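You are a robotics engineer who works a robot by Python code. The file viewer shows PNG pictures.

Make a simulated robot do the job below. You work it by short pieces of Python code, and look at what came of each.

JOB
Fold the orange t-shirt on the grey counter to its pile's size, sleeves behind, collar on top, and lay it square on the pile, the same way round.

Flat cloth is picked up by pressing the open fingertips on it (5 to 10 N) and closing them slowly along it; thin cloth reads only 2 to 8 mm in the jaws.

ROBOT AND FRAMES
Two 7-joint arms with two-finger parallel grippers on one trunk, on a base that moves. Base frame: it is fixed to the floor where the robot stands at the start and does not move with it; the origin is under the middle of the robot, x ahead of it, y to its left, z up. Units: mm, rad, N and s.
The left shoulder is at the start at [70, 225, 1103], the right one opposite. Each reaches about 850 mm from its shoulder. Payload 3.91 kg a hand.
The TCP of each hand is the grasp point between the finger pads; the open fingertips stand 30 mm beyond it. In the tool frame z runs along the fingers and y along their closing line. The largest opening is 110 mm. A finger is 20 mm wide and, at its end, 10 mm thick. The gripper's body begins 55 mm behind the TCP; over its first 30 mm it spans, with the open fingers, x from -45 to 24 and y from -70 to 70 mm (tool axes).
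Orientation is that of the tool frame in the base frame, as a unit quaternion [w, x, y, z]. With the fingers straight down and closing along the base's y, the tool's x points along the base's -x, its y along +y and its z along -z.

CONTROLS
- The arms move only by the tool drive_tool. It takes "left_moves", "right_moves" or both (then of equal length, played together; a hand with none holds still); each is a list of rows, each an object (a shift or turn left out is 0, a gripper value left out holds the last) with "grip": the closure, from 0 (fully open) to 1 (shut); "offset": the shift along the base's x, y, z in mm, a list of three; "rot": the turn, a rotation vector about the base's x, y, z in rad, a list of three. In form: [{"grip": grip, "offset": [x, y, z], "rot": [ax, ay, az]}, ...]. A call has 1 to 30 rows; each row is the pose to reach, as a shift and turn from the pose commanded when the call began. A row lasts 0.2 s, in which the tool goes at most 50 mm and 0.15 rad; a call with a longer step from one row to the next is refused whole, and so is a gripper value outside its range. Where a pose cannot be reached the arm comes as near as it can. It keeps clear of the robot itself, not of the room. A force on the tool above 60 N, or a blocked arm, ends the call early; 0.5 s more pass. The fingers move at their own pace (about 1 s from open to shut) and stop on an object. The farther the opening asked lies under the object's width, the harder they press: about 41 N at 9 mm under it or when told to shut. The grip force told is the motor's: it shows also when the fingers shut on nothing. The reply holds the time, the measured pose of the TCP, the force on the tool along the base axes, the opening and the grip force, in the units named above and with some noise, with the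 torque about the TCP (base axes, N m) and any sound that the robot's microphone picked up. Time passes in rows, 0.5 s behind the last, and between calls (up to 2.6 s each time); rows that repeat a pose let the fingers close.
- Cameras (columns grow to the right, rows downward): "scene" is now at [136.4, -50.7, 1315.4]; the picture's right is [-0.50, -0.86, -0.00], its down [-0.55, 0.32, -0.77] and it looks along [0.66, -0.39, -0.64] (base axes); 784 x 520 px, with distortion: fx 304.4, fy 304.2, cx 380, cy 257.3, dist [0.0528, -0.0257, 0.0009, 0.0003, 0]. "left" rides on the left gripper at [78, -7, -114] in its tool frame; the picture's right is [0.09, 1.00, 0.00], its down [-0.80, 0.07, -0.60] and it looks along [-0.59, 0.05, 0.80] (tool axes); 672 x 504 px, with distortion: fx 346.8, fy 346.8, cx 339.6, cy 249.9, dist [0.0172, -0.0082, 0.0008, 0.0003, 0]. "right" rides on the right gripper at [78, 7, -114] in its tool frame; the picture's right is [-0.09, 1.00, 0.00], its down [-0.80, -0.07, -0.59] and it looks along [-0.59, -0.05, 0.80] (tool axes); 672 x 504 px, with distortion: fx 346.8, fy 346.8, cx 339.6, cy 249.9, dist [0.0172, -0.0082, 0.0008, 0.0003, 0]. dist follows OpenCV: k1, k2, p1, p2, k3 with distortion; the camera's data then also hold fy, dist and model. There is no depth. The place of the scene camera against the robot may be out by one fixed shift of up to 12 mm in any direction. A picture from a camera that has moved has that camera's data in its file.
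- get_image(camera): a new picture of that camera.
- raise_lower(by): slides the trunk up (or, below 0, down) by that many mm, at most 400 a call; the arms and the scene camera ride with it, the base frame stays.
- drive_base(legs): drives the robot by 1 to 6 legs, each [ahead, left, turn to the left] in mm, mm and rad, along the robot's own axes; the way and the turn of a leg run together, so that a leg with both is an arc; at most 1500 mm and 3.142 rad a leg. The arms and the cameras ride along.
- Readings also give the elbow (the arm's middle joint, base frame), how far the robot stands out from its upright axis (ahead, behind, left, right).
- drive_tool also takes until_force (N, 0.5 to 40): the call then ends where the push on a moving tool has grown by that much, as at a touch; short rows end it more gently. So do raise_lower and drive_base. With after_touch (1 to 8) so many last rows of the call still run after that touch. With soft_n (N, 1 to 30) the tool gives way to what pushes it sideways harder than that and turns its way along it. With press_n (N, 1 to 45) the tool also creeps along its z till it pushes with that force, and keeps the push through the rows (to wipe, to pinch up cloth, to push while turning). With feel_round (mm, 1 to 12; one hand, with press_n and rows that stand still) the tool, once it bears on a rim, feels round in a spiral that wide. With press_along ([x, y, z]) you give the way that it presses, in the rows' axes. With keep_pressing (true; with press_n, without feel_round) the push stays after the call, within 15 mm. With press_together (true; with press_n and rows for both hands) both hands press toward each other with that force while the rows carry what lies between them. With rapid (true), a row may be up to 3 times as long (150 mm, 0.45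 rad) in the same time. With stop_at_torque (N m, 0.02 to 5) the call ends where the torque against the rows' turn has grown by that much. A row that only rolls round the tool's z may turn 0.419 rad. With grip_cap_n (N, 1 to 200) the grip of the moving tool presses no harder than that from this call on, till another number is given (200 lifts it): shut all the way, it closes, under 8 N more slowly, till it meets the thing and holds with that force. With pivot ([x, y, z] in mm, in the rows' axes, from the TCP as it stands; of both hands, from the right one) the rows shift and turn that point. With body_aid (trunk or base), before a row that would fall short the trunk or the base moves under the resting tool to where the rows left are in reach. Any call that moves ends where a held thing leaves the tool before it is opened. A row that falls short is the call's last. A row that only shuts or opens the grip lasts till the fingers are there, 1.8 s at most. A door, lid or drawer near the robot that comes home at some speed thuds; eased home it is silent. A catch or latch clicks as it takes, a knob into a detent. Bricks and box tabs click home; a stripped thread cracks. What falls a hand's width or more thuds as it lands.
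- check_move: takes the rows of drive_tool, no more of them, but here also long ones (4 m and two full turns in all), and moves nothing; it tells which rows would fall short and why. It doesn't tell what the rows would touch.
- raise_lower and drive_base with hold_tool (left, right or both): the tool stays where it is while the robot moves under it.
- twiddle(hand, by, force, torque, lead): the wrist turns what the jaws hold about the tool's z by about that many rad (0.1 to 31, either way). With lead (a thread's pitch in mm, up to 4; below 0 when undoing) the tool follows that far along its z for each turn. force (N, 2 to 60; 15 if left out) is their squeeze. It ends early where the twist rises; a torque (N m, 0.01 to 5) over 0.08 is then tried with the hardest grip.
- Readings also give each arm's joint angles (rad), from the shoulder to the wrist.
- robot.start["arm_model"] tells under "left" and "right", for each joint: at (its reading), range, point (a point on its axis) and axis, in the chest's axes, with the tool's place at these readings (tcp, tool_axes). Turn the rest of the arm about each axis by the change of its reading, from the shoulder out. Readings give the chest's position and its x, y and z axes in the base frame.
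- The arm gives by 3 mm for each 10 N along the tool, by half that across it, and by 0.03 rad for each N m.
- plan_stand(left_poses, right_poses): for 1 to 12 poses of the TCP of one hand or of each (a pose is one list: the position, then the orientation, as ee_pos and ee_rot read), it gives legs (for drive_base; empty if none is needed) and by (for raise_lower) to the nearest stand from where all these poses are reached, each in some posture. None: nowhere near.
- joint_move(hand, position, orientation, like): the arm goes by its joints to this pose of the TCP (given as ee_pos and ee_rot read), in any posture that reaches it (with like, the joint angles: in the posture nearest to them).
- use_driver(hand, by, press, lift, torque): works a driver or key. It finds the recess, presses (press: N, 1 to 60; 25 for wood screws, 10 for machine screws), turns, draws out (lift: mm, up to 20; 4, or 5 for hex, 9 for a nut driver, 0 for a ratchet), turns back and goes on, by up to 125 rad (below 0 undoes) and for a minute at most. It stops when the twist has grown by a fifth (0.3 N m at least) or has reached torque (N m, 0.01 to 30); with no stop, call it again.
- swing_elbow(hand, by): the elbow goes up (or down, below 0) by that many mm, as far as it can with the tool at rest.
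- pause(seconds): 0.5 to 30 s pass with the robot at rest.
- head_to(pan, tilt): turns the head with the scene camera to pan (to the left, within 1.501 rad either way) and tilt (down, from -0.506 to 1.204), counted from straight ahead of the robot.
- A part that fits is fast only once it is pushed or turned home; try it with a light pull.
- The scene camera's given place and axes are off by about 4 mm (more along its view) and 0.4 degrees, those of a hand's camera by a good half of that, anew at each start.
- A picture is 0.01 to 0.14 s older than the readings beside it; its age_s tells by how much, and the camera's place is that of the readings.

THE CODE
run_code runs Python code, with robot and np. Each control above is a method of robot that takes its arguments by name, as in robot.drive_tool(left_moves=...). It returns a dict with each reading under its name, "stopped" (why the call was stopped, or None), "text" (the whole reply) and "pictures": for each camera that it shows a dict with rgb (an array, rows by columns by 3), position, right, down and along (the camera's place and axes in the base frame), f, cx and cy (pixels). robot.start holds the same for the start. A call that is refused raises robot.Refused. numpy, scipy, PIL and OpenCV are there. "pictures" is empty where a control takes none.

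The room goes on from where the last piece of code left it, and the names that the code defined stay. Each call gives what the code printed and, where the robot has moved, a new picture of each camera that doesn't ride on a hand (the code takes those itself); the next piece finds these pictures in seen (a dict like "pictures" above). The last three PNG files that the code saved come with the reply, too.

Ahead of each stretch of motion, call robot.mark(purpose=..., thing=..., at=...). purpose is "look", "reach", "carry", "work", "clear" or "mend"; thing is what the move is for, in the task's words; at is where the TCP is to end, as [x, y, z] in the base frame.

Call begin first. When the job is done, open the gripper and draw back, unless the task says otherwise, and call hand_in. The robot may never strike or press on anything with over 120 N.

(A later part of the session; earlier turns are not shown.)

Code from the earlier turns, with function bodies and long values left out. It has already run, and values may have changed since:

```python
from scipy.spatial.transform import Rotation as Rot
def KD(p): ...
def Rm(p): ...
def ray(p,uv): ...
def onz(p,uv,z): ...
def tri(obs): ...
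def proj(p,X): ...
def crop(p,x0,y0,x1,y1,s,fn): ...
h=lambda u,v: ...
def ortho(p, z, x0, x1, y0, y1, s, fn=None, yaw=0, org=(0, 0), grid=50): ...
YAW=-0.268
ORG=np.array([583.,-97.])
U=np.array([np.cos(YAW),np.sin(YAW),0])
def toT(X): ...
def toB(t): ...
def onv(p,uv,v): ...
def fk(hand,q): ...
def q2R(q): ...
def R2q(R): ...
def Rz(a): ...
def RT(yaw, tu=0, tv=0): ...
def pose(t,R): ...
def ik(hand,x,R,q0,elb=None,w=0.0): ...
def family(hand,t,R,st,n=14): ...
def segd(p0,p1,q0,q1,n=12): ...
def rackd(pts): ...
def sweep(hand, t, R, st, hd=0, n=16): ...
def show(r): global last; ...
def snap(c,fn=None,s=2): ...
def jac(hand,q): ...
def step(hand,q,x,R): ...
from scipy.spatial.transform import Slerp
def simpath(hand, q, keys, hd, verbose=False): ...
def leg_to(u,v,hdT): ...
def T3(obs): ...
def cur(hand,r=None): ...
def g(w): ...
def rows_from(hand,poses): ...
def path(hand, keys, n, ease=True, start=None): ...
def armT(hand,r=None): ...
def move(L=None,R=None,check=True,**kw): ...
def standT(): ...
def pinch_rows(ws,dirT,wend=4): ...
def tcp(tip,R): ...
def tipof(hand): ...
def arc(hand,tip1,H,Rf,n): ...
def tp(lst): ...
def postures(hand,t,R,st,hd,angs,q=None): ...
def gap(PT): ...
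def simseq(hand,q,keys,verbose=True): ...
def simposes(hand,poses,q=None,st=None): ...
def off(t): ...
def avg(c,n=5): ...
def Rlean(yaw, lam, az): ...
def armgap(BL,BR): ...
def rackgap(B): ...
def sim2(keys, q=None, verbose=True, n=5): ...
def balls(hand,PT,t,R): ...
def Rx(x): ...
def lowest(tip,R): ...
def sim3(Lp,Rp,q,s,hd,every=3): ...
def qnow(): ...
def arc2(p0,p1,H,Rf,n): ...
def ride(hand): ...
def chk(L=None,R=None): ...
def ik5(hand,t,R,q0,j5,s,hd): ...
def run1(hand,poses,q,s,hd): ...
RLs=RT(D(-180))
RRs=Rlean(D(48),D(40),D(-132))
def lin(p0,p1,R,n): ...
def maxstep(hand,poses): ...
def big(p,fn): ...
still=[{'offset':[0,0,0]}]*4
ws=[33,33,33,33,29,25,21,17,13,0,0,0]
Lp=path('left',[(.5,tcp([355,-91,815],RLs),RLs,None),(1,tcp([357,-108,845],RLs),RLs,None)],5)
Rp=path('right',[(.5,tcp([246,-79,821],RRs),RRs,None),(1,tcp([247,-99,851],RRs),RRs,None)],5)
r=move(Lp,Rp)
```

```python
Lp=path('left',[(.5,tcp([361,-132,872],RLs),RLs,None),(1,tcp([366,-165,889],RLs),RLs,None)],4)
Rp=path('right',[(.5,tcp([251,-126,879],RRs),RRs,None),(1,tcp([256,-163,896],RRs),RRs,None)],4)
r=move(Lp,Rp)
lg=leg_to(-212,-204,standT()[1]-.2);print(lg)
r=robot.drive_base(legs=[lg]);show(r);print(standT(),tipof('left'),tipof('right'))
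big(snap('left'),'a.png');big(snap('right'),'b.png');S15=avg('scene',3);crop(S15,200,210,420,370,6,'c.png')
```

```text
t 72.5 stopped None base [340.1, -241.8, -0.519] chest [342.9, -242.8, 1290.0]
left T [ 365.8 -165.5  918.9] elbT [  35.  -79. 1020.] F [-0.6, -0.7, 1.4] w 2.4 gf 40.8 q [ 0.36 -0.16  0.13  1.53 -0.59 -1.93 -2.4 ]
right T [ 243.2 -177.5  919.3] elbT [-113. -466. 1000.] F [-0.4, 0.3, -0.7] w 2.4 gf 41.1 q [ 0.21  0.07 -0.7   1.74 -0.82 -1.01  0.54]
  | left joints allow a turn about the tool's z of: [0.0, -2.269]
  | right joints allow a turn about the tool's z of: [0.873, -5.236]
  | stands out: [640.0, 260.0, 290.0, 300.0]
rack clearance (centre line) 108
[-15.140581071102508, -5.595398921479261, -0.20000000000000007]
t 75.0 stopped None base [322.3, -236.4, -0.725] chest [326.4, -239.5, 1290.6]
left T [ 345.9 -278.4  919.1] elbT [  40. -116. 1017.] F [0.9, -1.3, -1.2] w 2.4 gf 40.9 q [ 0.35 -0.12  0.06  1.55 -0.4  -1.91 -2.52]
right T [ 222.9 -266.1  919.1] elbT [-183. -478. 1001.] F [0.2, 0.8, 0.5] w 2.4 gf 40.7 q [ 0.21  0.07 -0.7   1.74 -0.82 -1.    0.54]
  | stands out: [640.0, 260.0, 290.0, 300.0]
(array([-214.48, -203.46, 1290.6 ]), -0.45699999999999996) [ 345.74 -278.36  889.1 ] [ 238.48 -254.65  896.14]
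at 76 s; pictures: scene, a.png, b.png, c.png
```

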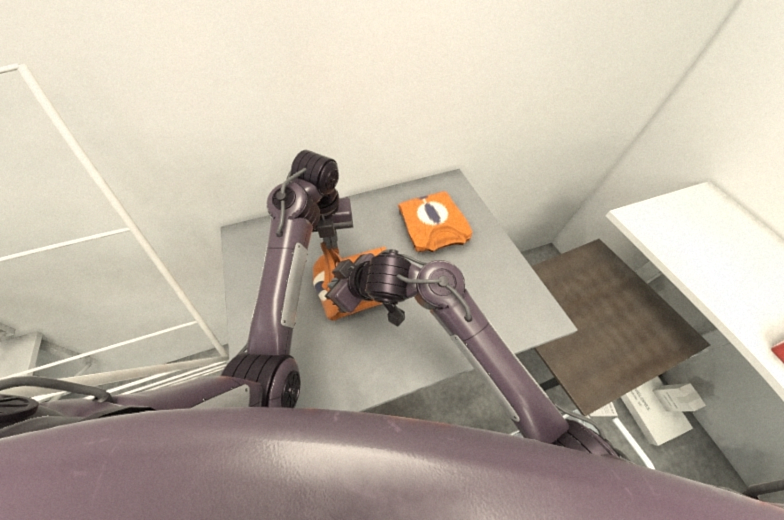

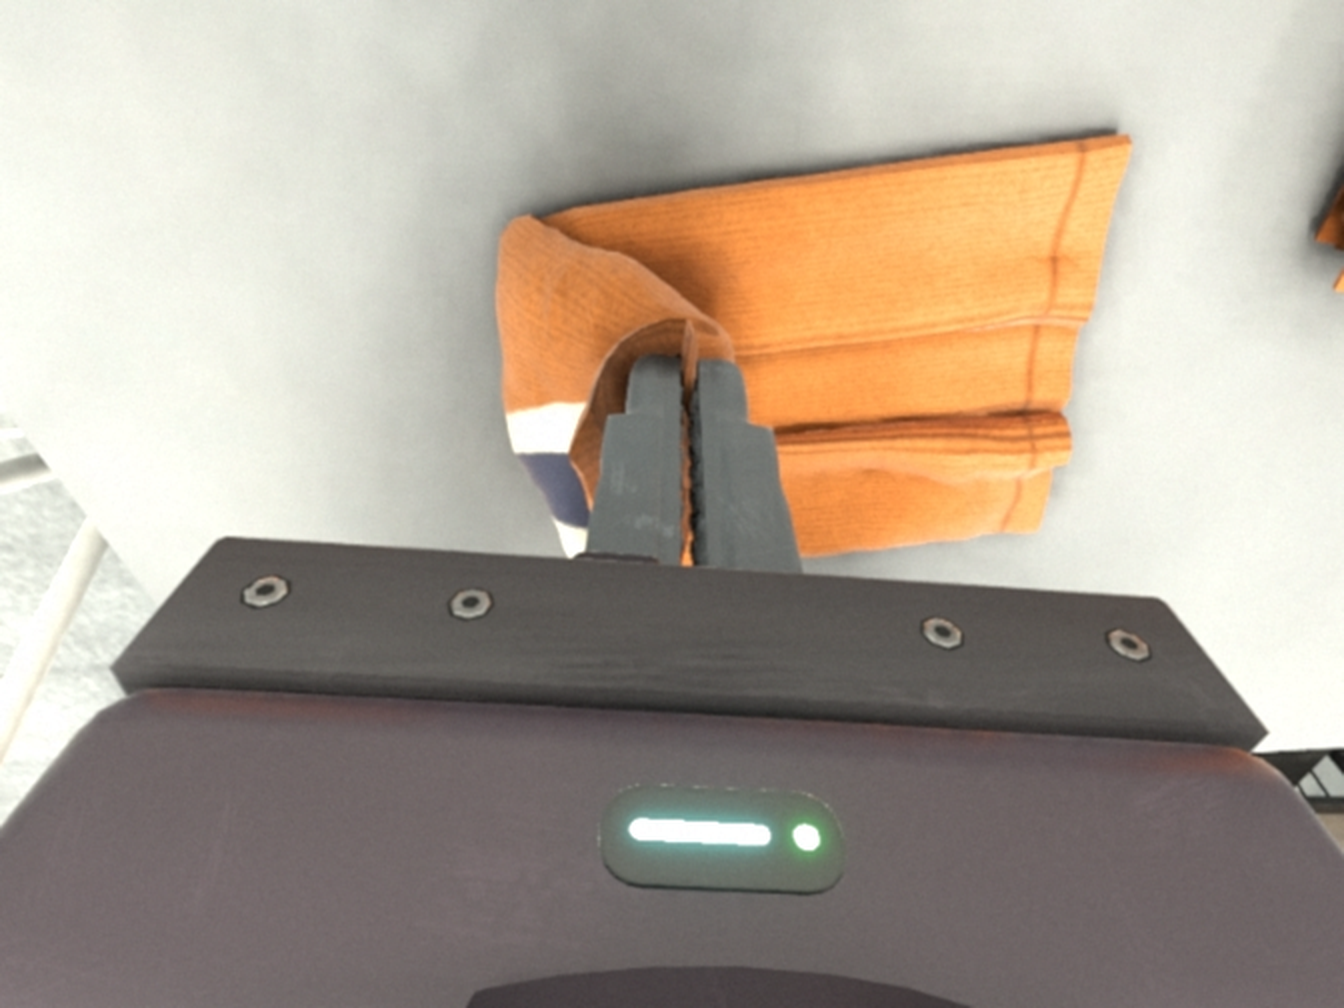

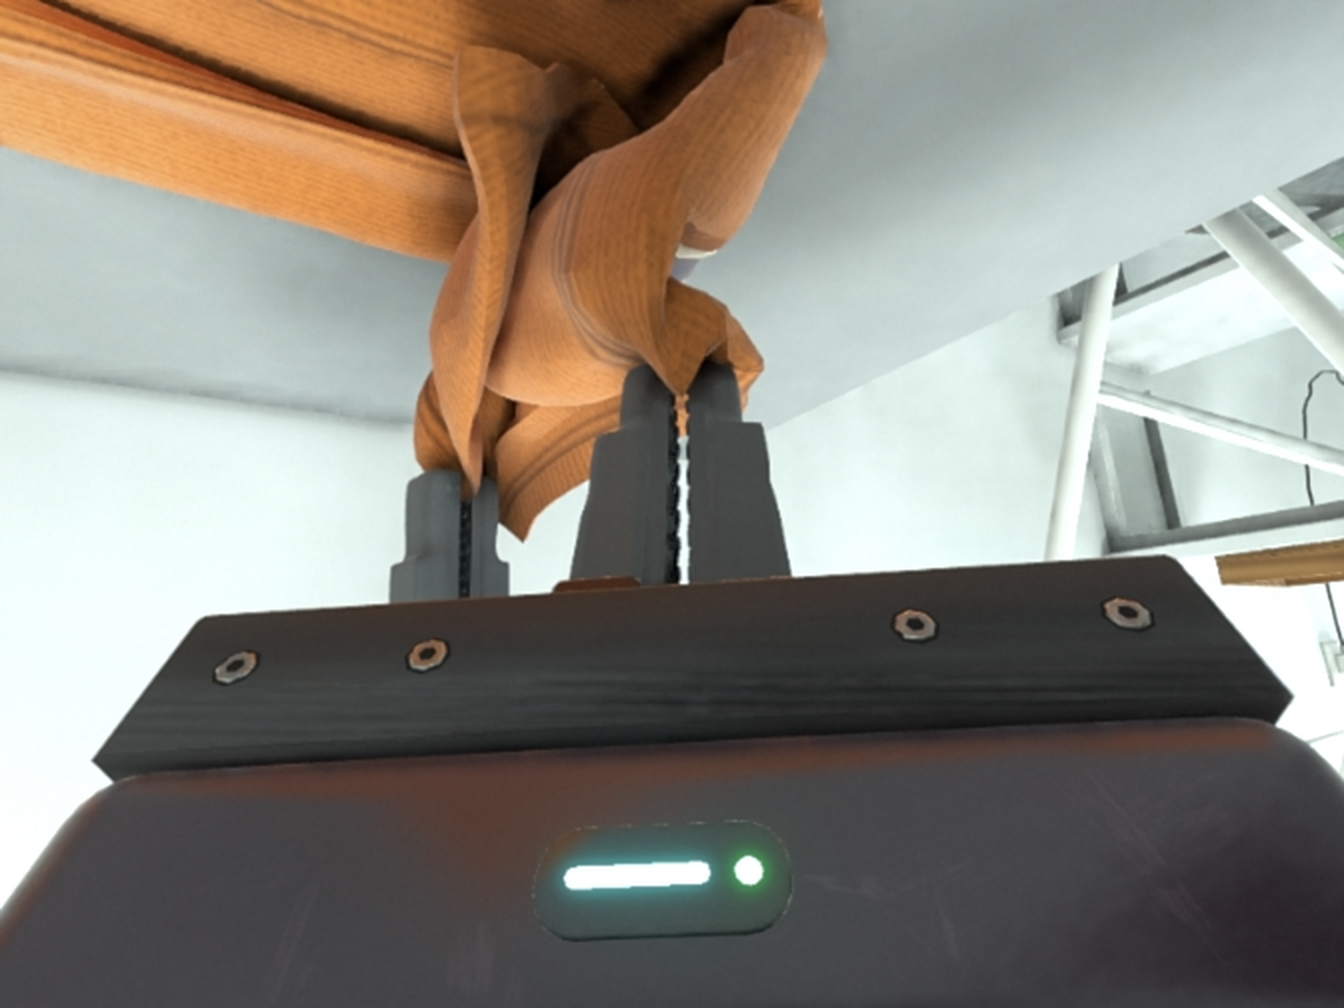

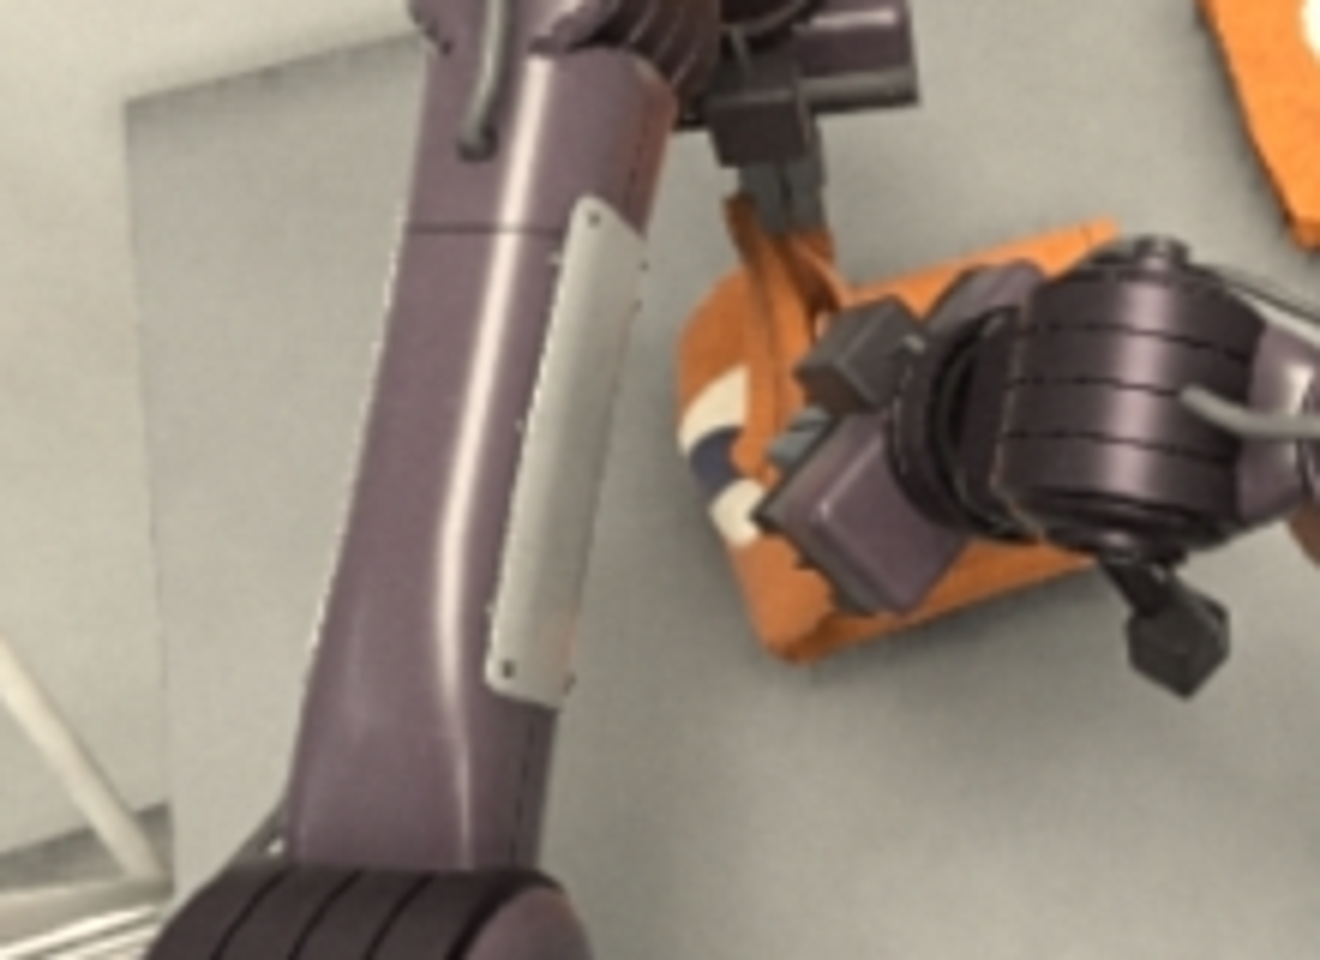

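```python
L15=snap('left')
for n,uv,z in[('hem far',(1132,138),788),('hem near',(1038,531),787),('hem mid',(1073,360),783),('far side',(545,216),787),('near side',(805,556),787)]: print(n,toT(onz(L15,h(*uv),z)))
s,hd=standT();Rh=Rz(hd)
for tl,tr in[(.3,.4),(.2,.35),(.1,.3)]:
    RLe=Rx(tl)@RLs;RRe=Rx(tr)@RRs
    Lb=path('left',[(.55,tcp([354,-340,858],RLe),Rx(.8*tl)@RLs,None),(1,tcp([354,-369,803],RLe),RLe,None)],9)
    Rb=path('right',[(.55,tcp([246,-345,866],RRe),Rx(.8*tr)@RRs,None),(1,tcp([246,-384,809],RRe),RRe,None)],9)
    Lc=lin([354,-369,803],[354,-435,799],Rx(-.1)@RLs,2);Rc=lin([246,-384,809],[246,-440,803],RRs,2)
    print(tl,tr,lowest([246,-384,809],RRe),chk(Lb+Lc,Rb+Rc),sim3(Lb+Lc,Rb+Rc,qnow(),s,hd,0)[0])
```

```text
hem far [ 369.17 -424.51  788.  ]
hem near [ 207.19 -427.61  787.  ]
hem mid [ 290.33 -426.37  783.  ]
far side [ 366.4  -235.28  787.  ]
near side [ 203.54 -322.35  787.  ]
0.3 0.4 7 every row is in reach [40. 60.  0.  0.]
0.2 0.35 13 every row is in reach [40. 62.  0.  0.]
0.1 0.3 20 every row is in reach [40. 63.  0.  0.]
at 76 s; pictures: scene
```

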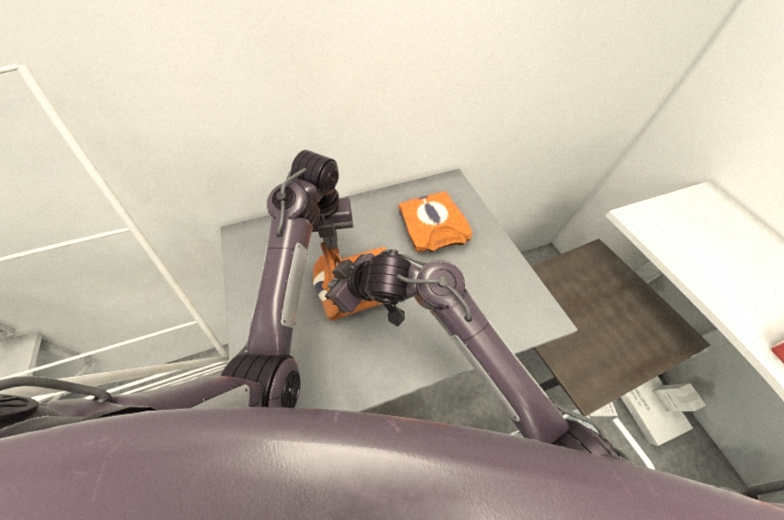

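```python
tl,tr=.32,.3
RLe=Rx(tl)@RLs;RRe=Rx(tr)@RRs
Lb=path('left',[(.55,tcp([352,-338,858],RLe),Rx(.8*tl)@RLs,None),(1,tcp([352,-367,804],RLe),RLe,None)],9)
Rb=path('right',[(.55,tcp([244,-343,866],RRe),Rx(.8*tr)@RRs,None),(1,tcp([244,-382,810],RRe),RRe,None)],9)
r=move(Lb,Rb);print(tipof('left'),tipof('right'))
L16=snap('left');R16=snap('right');big(L16,'a.png');big(R16,'b.png');S16=avg('scene',4)
_=ortho(S16,795,160,420,-500,-160,4,'c.png',yaw=YAW,org=ORG,grid=20)
```

```text
t 78.3 stopped None base [322.2, -236.5, -0.727] chest [326.8, -240.8, 1290.6]
left T [ 352.1 -376.7  832.3] elbT [ 118. -166. 1082.] F [0.1, -0.6, -0.7] w 2.4 gf 41.6 q [ 0.73 -0.13 -0.42  0.72 -0.22 -1.68 -2.09]
right T [ 231.7 -402.   827.9] elbT [-167. -530. 1017.] F [0.6, -0.6, 1.2] w 2.4 gf 40.6 q [ 0.34  0.18 -0.36  1.18 -1.18 -0.32  0.24]
  | left joints allow a turn about the tool's z of: [1.571, -2.094]
  | right joints allow a turn about the tool's z of: [2.618, -4.538]
  | stands out: [700.0, 260.0, 290.0, 340.0]
rack clearance (centre line) 109
[ 352.1  -367.32  803.8 ] [ 244.66 -381.46  810.27]
at 79 s; pictures: scene, a.png, b.png, c.png
```

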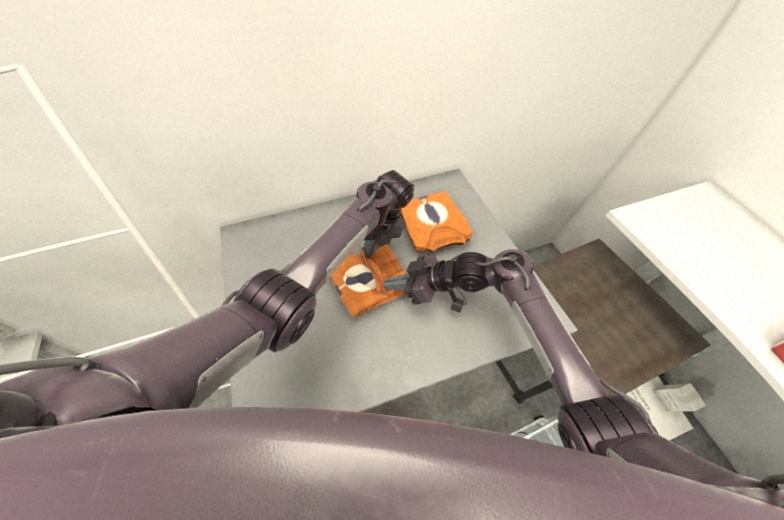

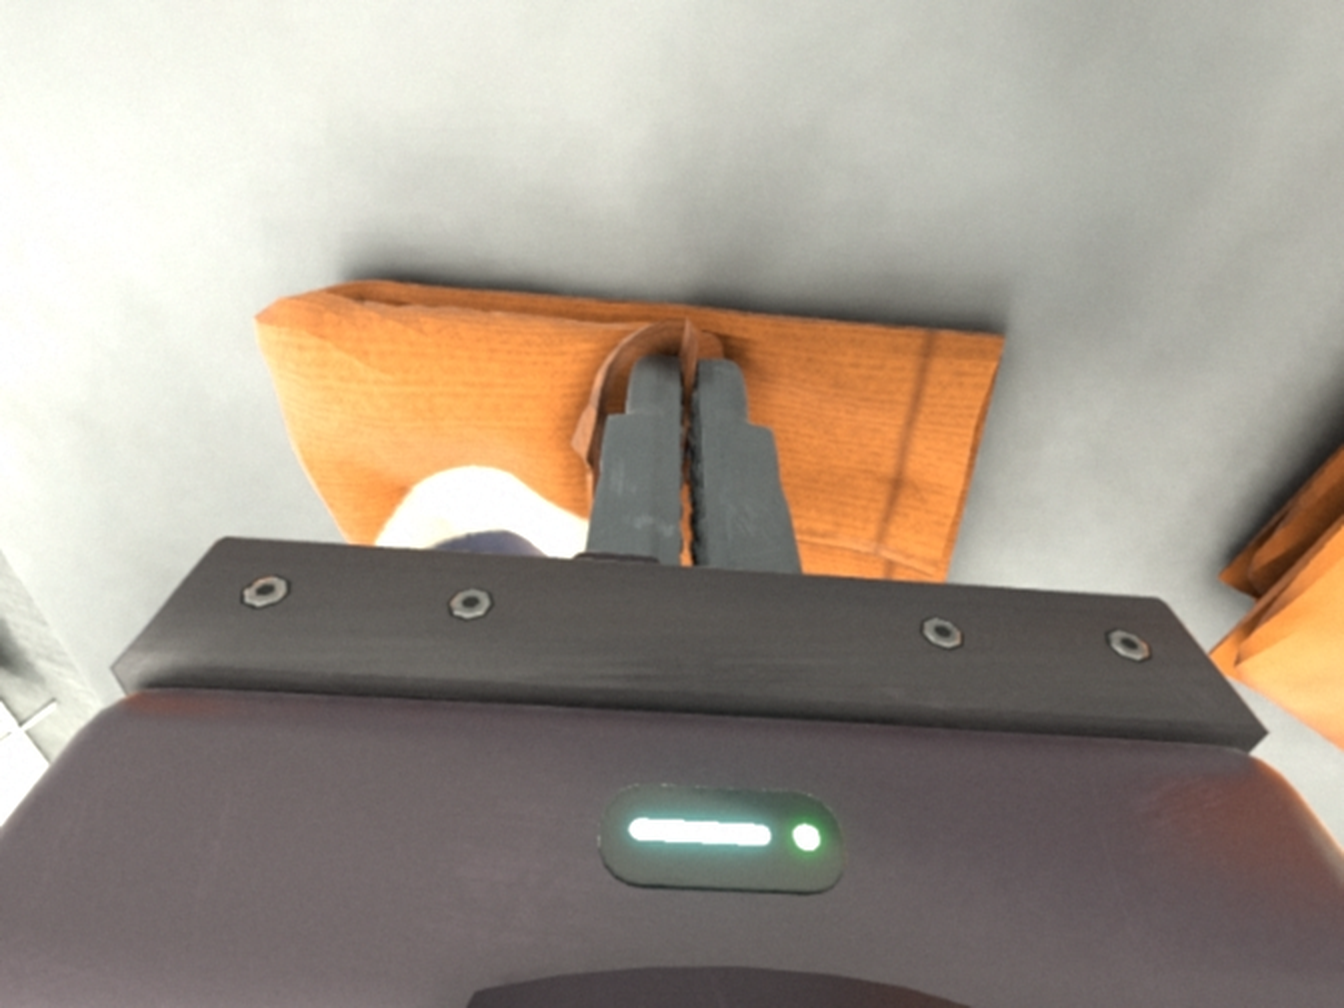

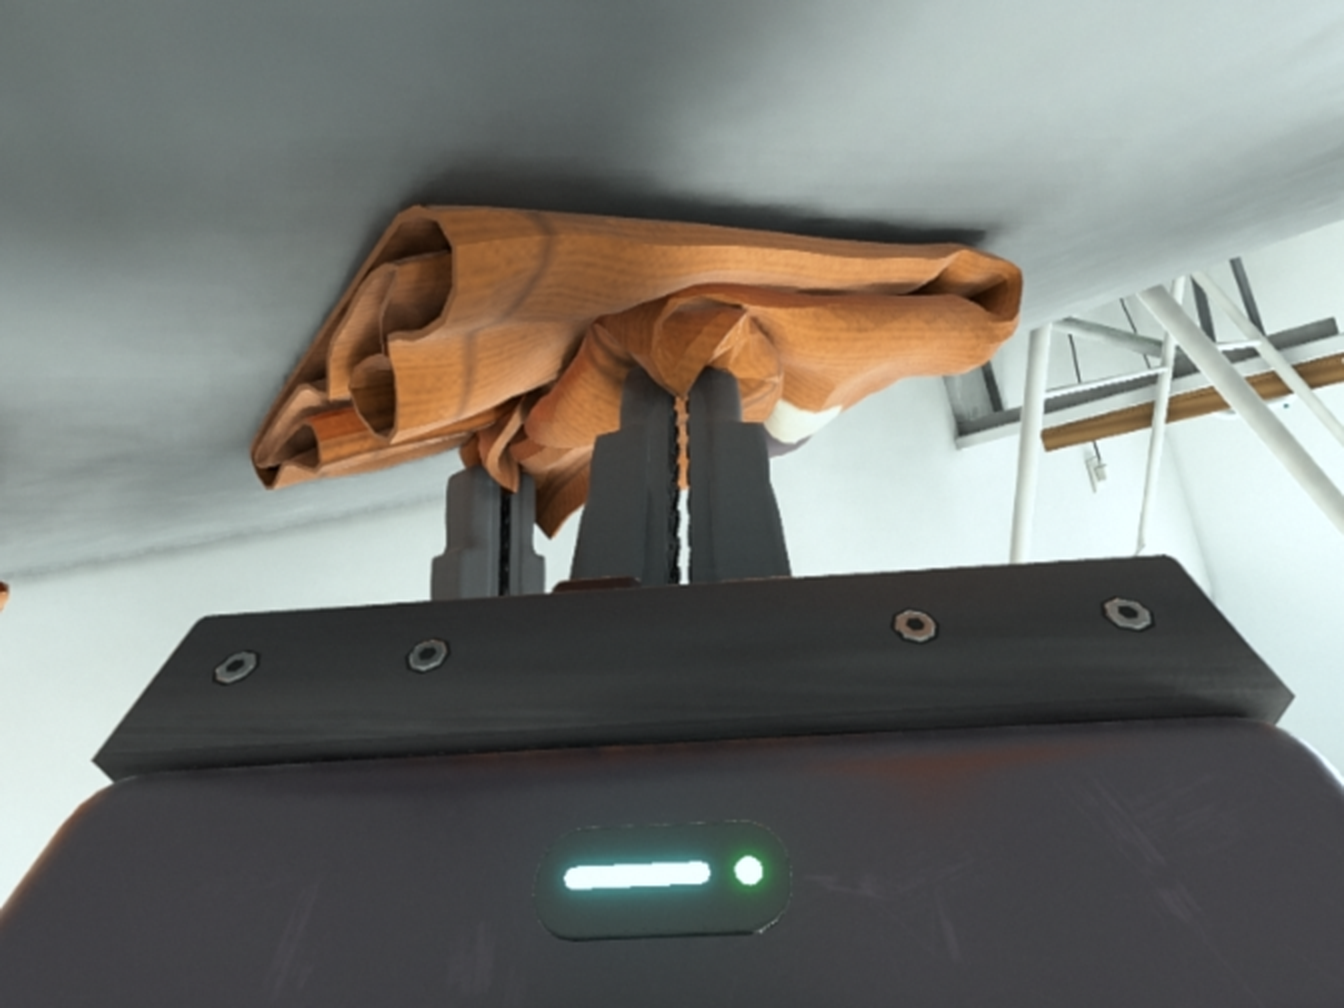

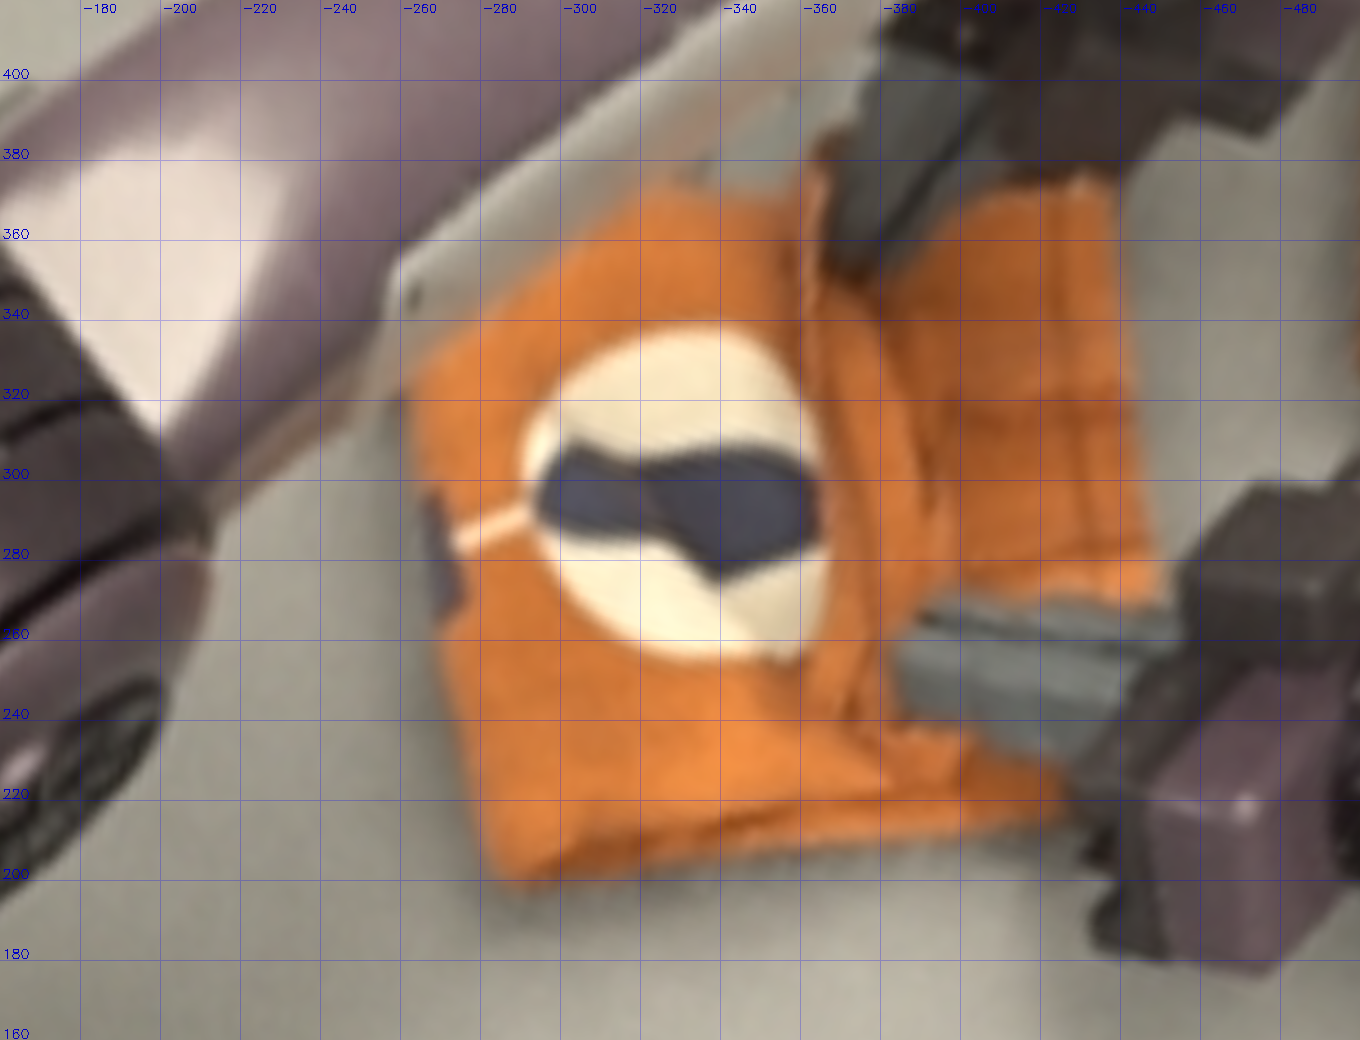

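```python
for n,uv,z in[('fold far',(256,317),800),('fold far low',(365,280),786),('hem far',(1003,338),788),('hem',(948,580),786),('fold',(345,540),802)]: print('L',n,toT(onz(L16,h(*uv),z)))
print('hem far',T3([(L16,h(1003,338)),(R16,h(268,489))]))
print('collar tip far',T3([(L16,h(573,445)),(R16,h(551,539))]))
for n,uv,z in[('hem near bottom',(415,206),783),('fold near bottom',(965,245),783)]: print('R',n,toT(onz(R16,h(*uv),z)))
def onu(p,uv,u):
    o,d=ray(p,uv);t=(u-toT(o)[0])/(d@U);return toT(o+t*d)
for n,uv,u in[('fold near',(1022,280),198),('fold near top',(1000,345),203),('top',(900,378),215),('hem near top',(452,265),212),('flap',(392,442),265),('print',(790,448),280)]: print('R',n,onu(R16,h(*uv),u))
crop(R16,110,90,530,290,3,'a.png')
```

```text
L fold far [ 345.91 -242.43  800.  ]
L fold far low [ 357.31 -269.25  786.  ]
L hem far [ 376.56 -432.3   788.  ]
L hem [ 308.67 -441.96  786.  ]
L fold [ 271.09 -255.66  802.  ]
hem far (array([ 378.3, -430.7,  793.5]), [0.7, 0.7])
collar tip far (array([ 351.3, -352. ,  831. ]), [1.1, 1.1])
R hem near bottom [ 224.44 -448.81  783.  ]
R fold near bottom [ 203.64 -291.82  783.  ]
R fold near [ 198.   -268.69  794.52]
R fold near top [ 203.   -288.43  813.03]
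R top [ 215.   -331.19  816.93]
R hem near top [ 212.   -453.7   797.87]
R flap [ 265.   -441.68  807.78]
R print [ 280.   -290.33  822.99]
at 79 s; pictures: a.png
```

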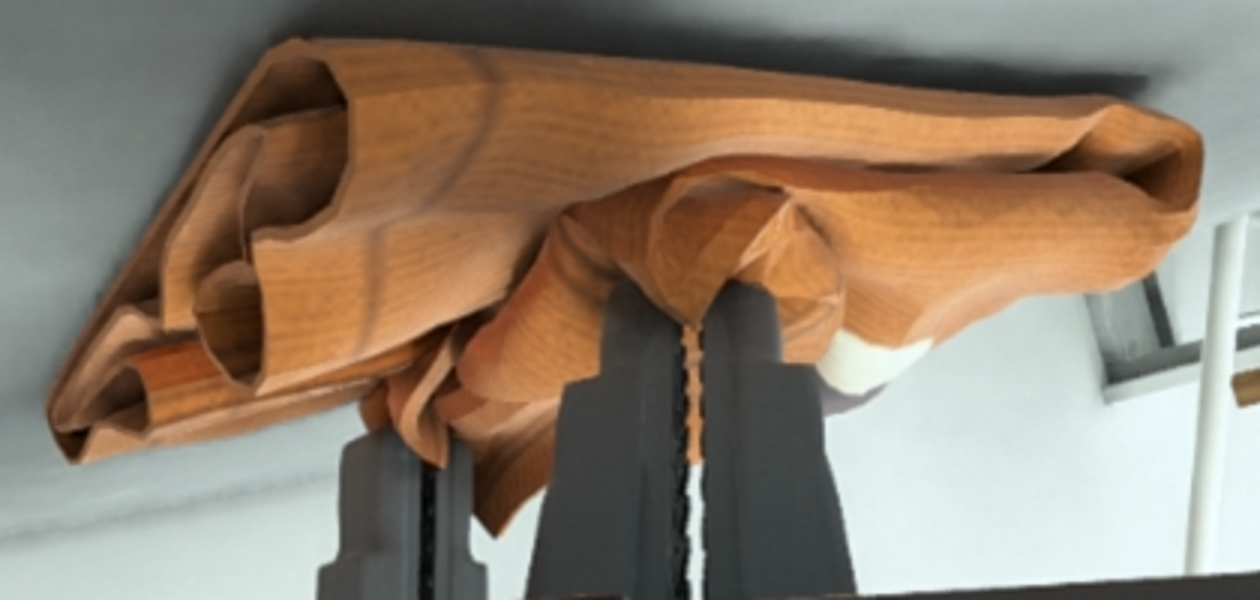

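```python
dv=np.array([.13,-.99,0])
def combp(p0,R0_,R1_,ds,zs,ws):
    out=[];sl=Slerp([0,1],Rot.from_matrix([R0_,R1_]));n=len(ds)
    for i,(d,z,w) in enumerate(zip(ds,zs,ws)):
        R=sl((i+1)/n).as_matrix();p=np.array(p0)+dv*d;p[2]=z;out.append((tcp(p,R),R,w))
    return out
Lp=combp(tipof('left'),RLe,Rx(-.05)@RLs,[2,6,10,20,32,44,54,60,62],[804,804,804,803,803,804,810,826,845],[18]*9)
Rp=combp(tipof('right'),RRe,Rx(.1)@RRs,[2,5,9,18,29,40,50,58,62],[810,811,811,811,811,812,818,832,850],[18]*9)
robot.mark(purpose='clear',thing='collar end of the orange t-shirt',at=toB(Lp[-1][0]).tolist())
r=move(Lp,Rp);print(tipof('left'),tipof('right'))
L17=snap('left');R17=snap('right');big(L17,'a.png');big(R17,'b.png');S17=avg('scene',4)
_=ortho(S17,800,160,420,-520,-180,4,'c.png',yaw=YAW,org=ORG,grid=20)
```

```text
t 81.3 stopped None base [322.2, -236.4, -0.727] chest [326.6, -241.1, 1290.6]
left T [ 360.4 -426.5  874.5] elbT [  98. -169. 1069.] F [0.7, -0.1, 1.1] w 18.6 gf 0.0 q [ 0.65 -0.18 -0.17  0.94 -0.31 -1.59 -2.14]
right T [ 239.7 -459.5  870.9] elbT [-161. -563. 1033.] F [0.8, 1.8, -0.7] w 18.4 gf 0.1 q [ 0.42  0.28 -0.37  1.33 -1.26 -0.47  0.36]
  | left joints allow a turn about the tool's z of: [2.094, -1.222]
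  | right joints allow a turn about the tool's z of: [2.793, -4.538]
  | stands out: [700.0, 260.0, 290.0, 370.0]
rack clearance (centre line) 110
[ 360.34 -427.83  844.53] [ 252.6  -443.08  849.35]
at 82 s; pictures: scene, a.png, b.png, c.png
```

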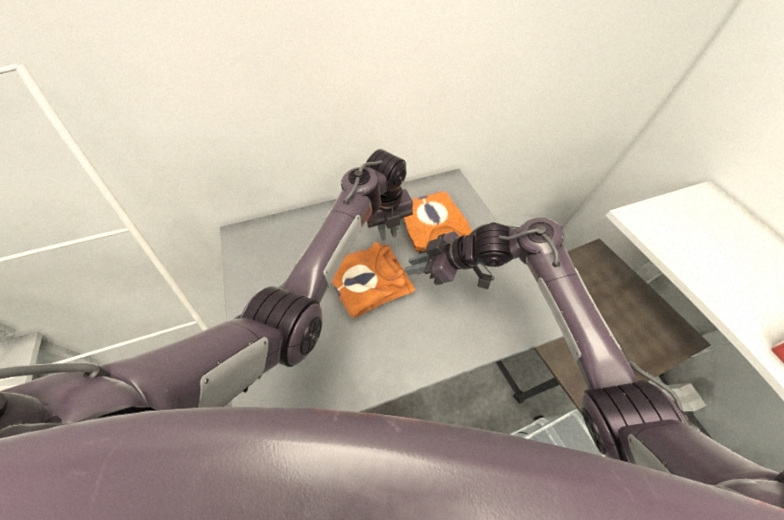

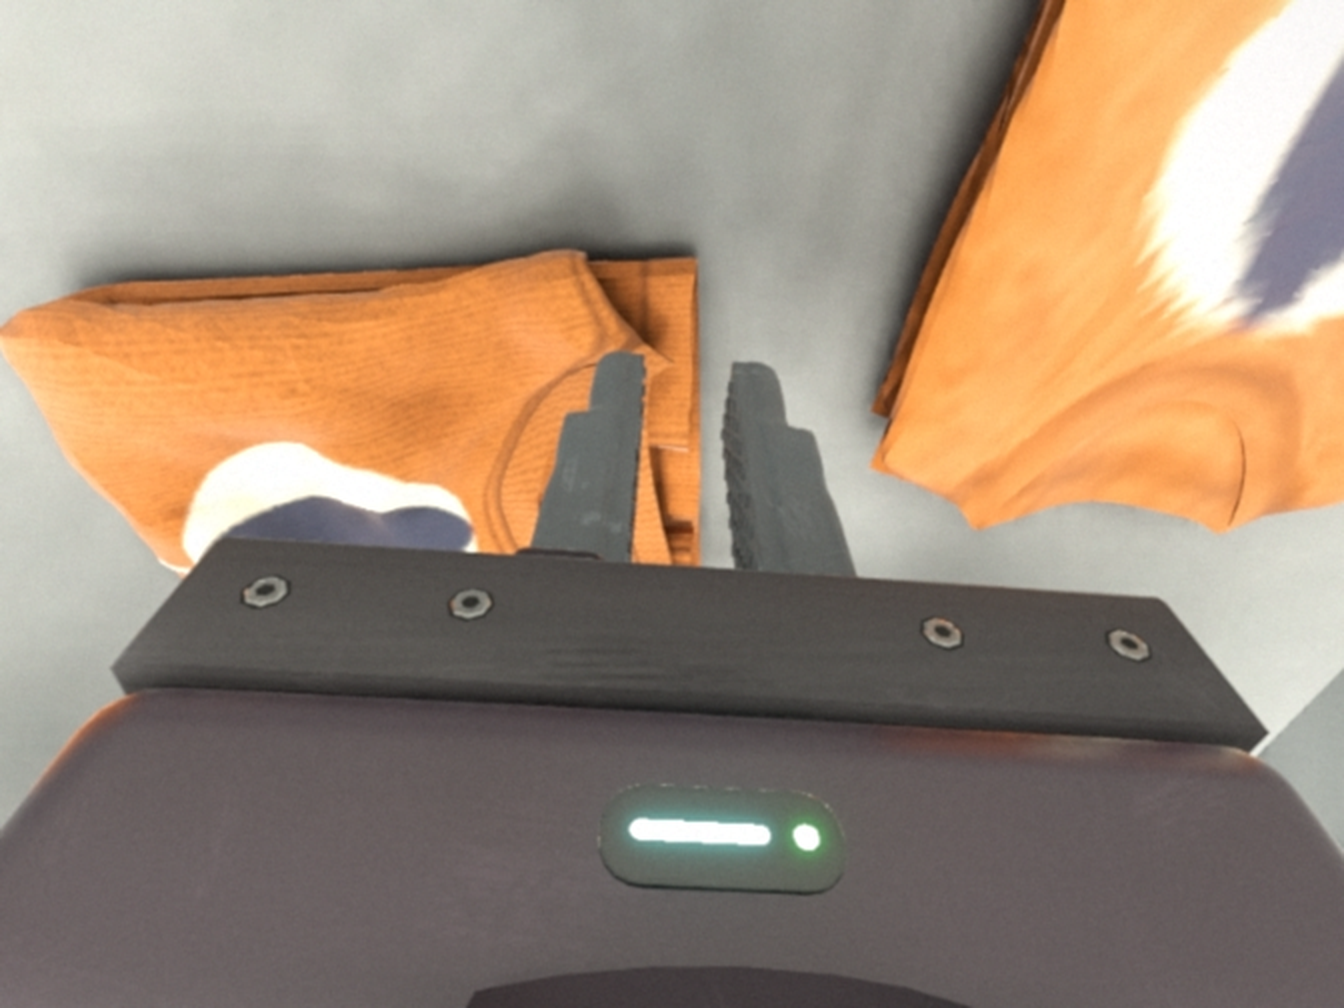

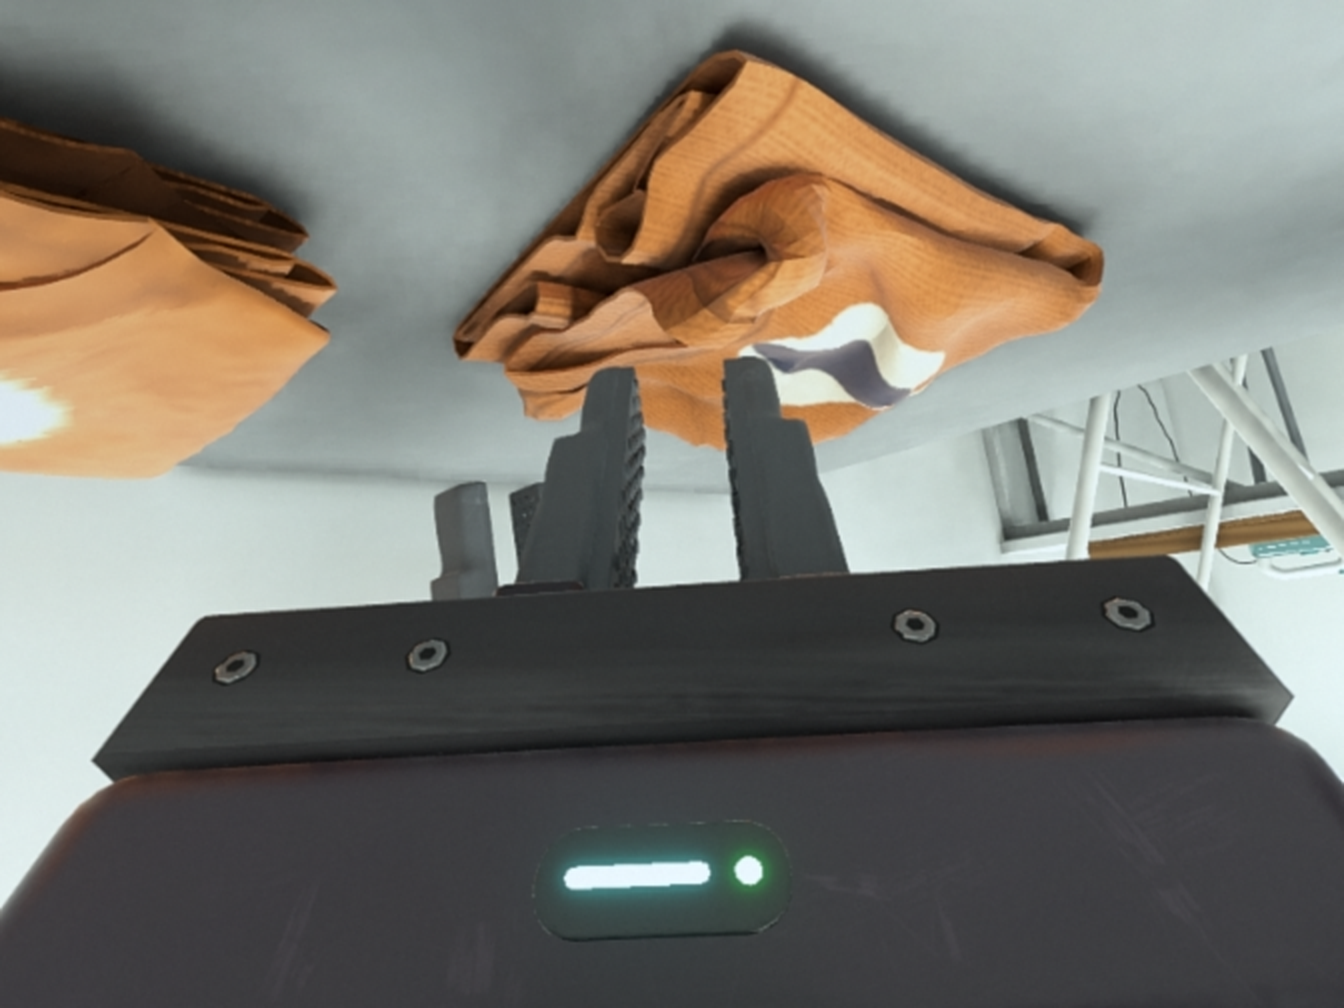

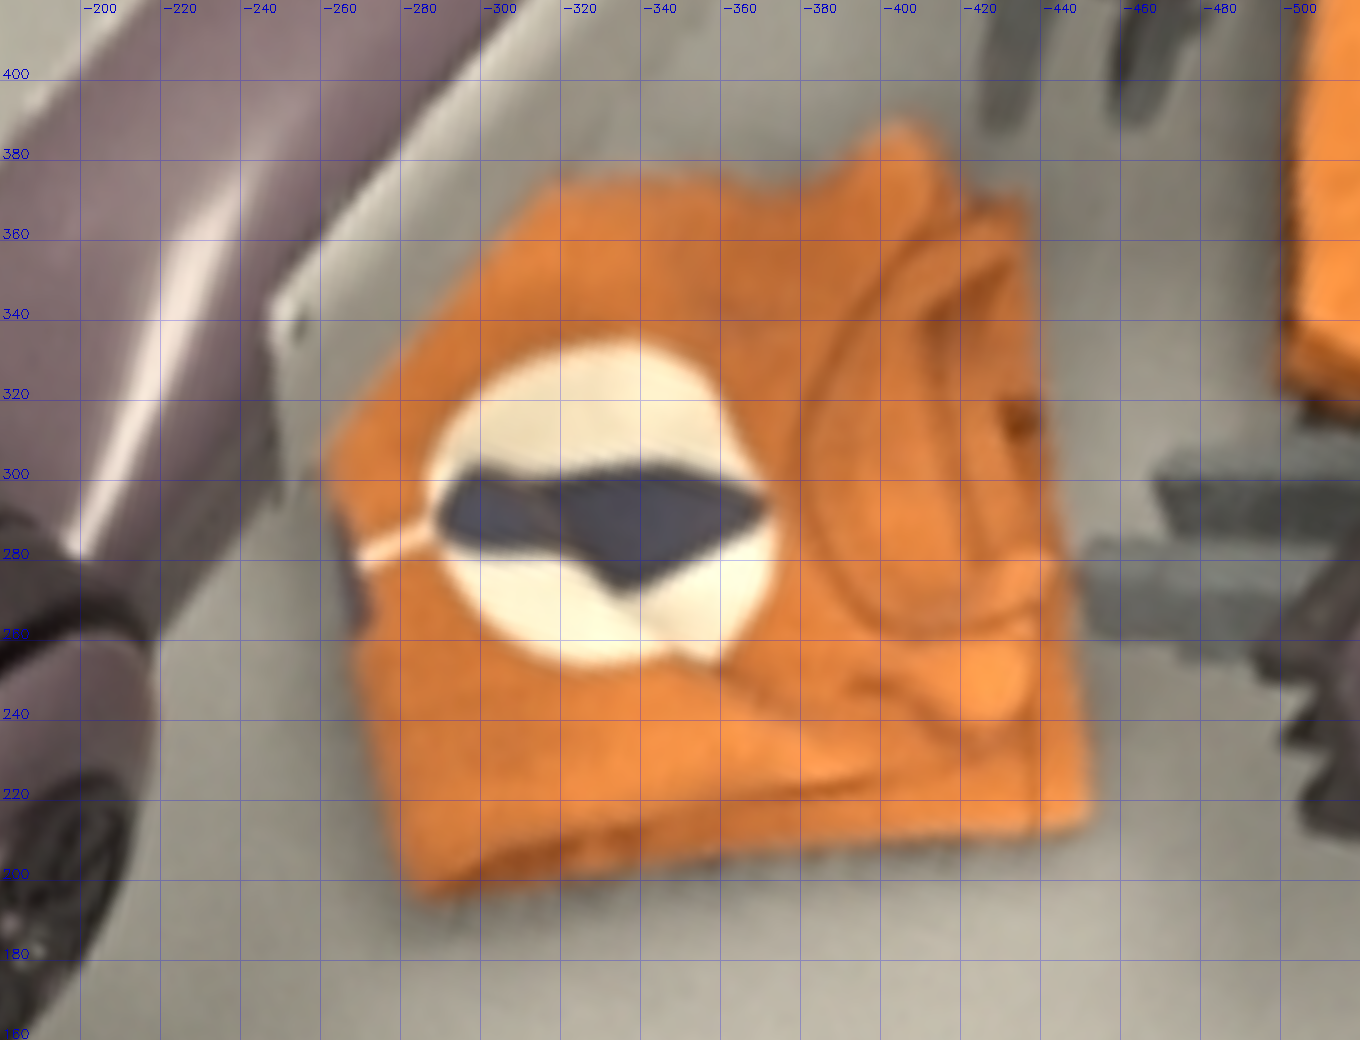

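```python
print('hem far',T3([(L17,h(696,258)),(R17,h(462,359))]))
print('shoulder far',T3([(L17,h(584,252)),(R17,h(527,417))]))
print('collar tip far',T3([(L17,h(670,361)),(R17,h(504,371))]))
print('hem near',toT(onz(R17,h(740,50),784)),'fold near',toT(onz(R17,h(1103,262),795)))
print('pile corner top',T3([(L17,h(886,462)),(R17,h(330,337))]))
print('pile corner 2',T3([(L17,h(871,467)),(R17,h(336,288))]))
print('pile corner 3',T3([(L17,h(872,411)),(R17,h(308,235))]))
print('pile tip L',T3([(L17,h(976,530)),(R17,h(155,221))]))
for z in (815,825): print(z,'tips',toT(onz(L17,h(976,530),z)),toT(onz(L17,h(1228,532),z)))
print('fold far',toT(onz(L17,h(0,325),800)))
S17=avg('scene',8);crop(S17,320,180,490,330,7,'a.png');crop(R17,200,10,570,240,4,'b.png')
```

```text
hem far (array([ 376.5, -432. ,  790.6]), [2.2, 2.2])
shoulder far (array([ 381.4, -401.9,  808.4]), [2.0, 2.0])
collar tip far (array([ 351.6, -427.7,  803.7]), [0.4, 0.4])
hem near [ 218.03 -447.24  784.  ] fold near [ 194.2  -280.59  795.  ]
pile corner top (array([ 327.6, -494.7,  814.6]), [0.8, 0.8])
pile corner 2 (array([ 319.1, -495.3,  804.6]), [0.5, 0.5])
pile corner 3 (array([ 329.1, -498.2,  785.5]), [0.5, 0.5])
pile tip L (array([ 299.5, -535.2,  810.2]), [0.4, 0.4])
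815 tips [ 303.25 -532.5   815.  ] [ 306.76 -618.92  815.  ]
825 tips [ 311.1  -525.72  825.  ] [ 314.4  -607.14  825.  ]
fold far [ 348.94 -246.35  800.  ]
at 82 s; pictures: a.png, b.png
```

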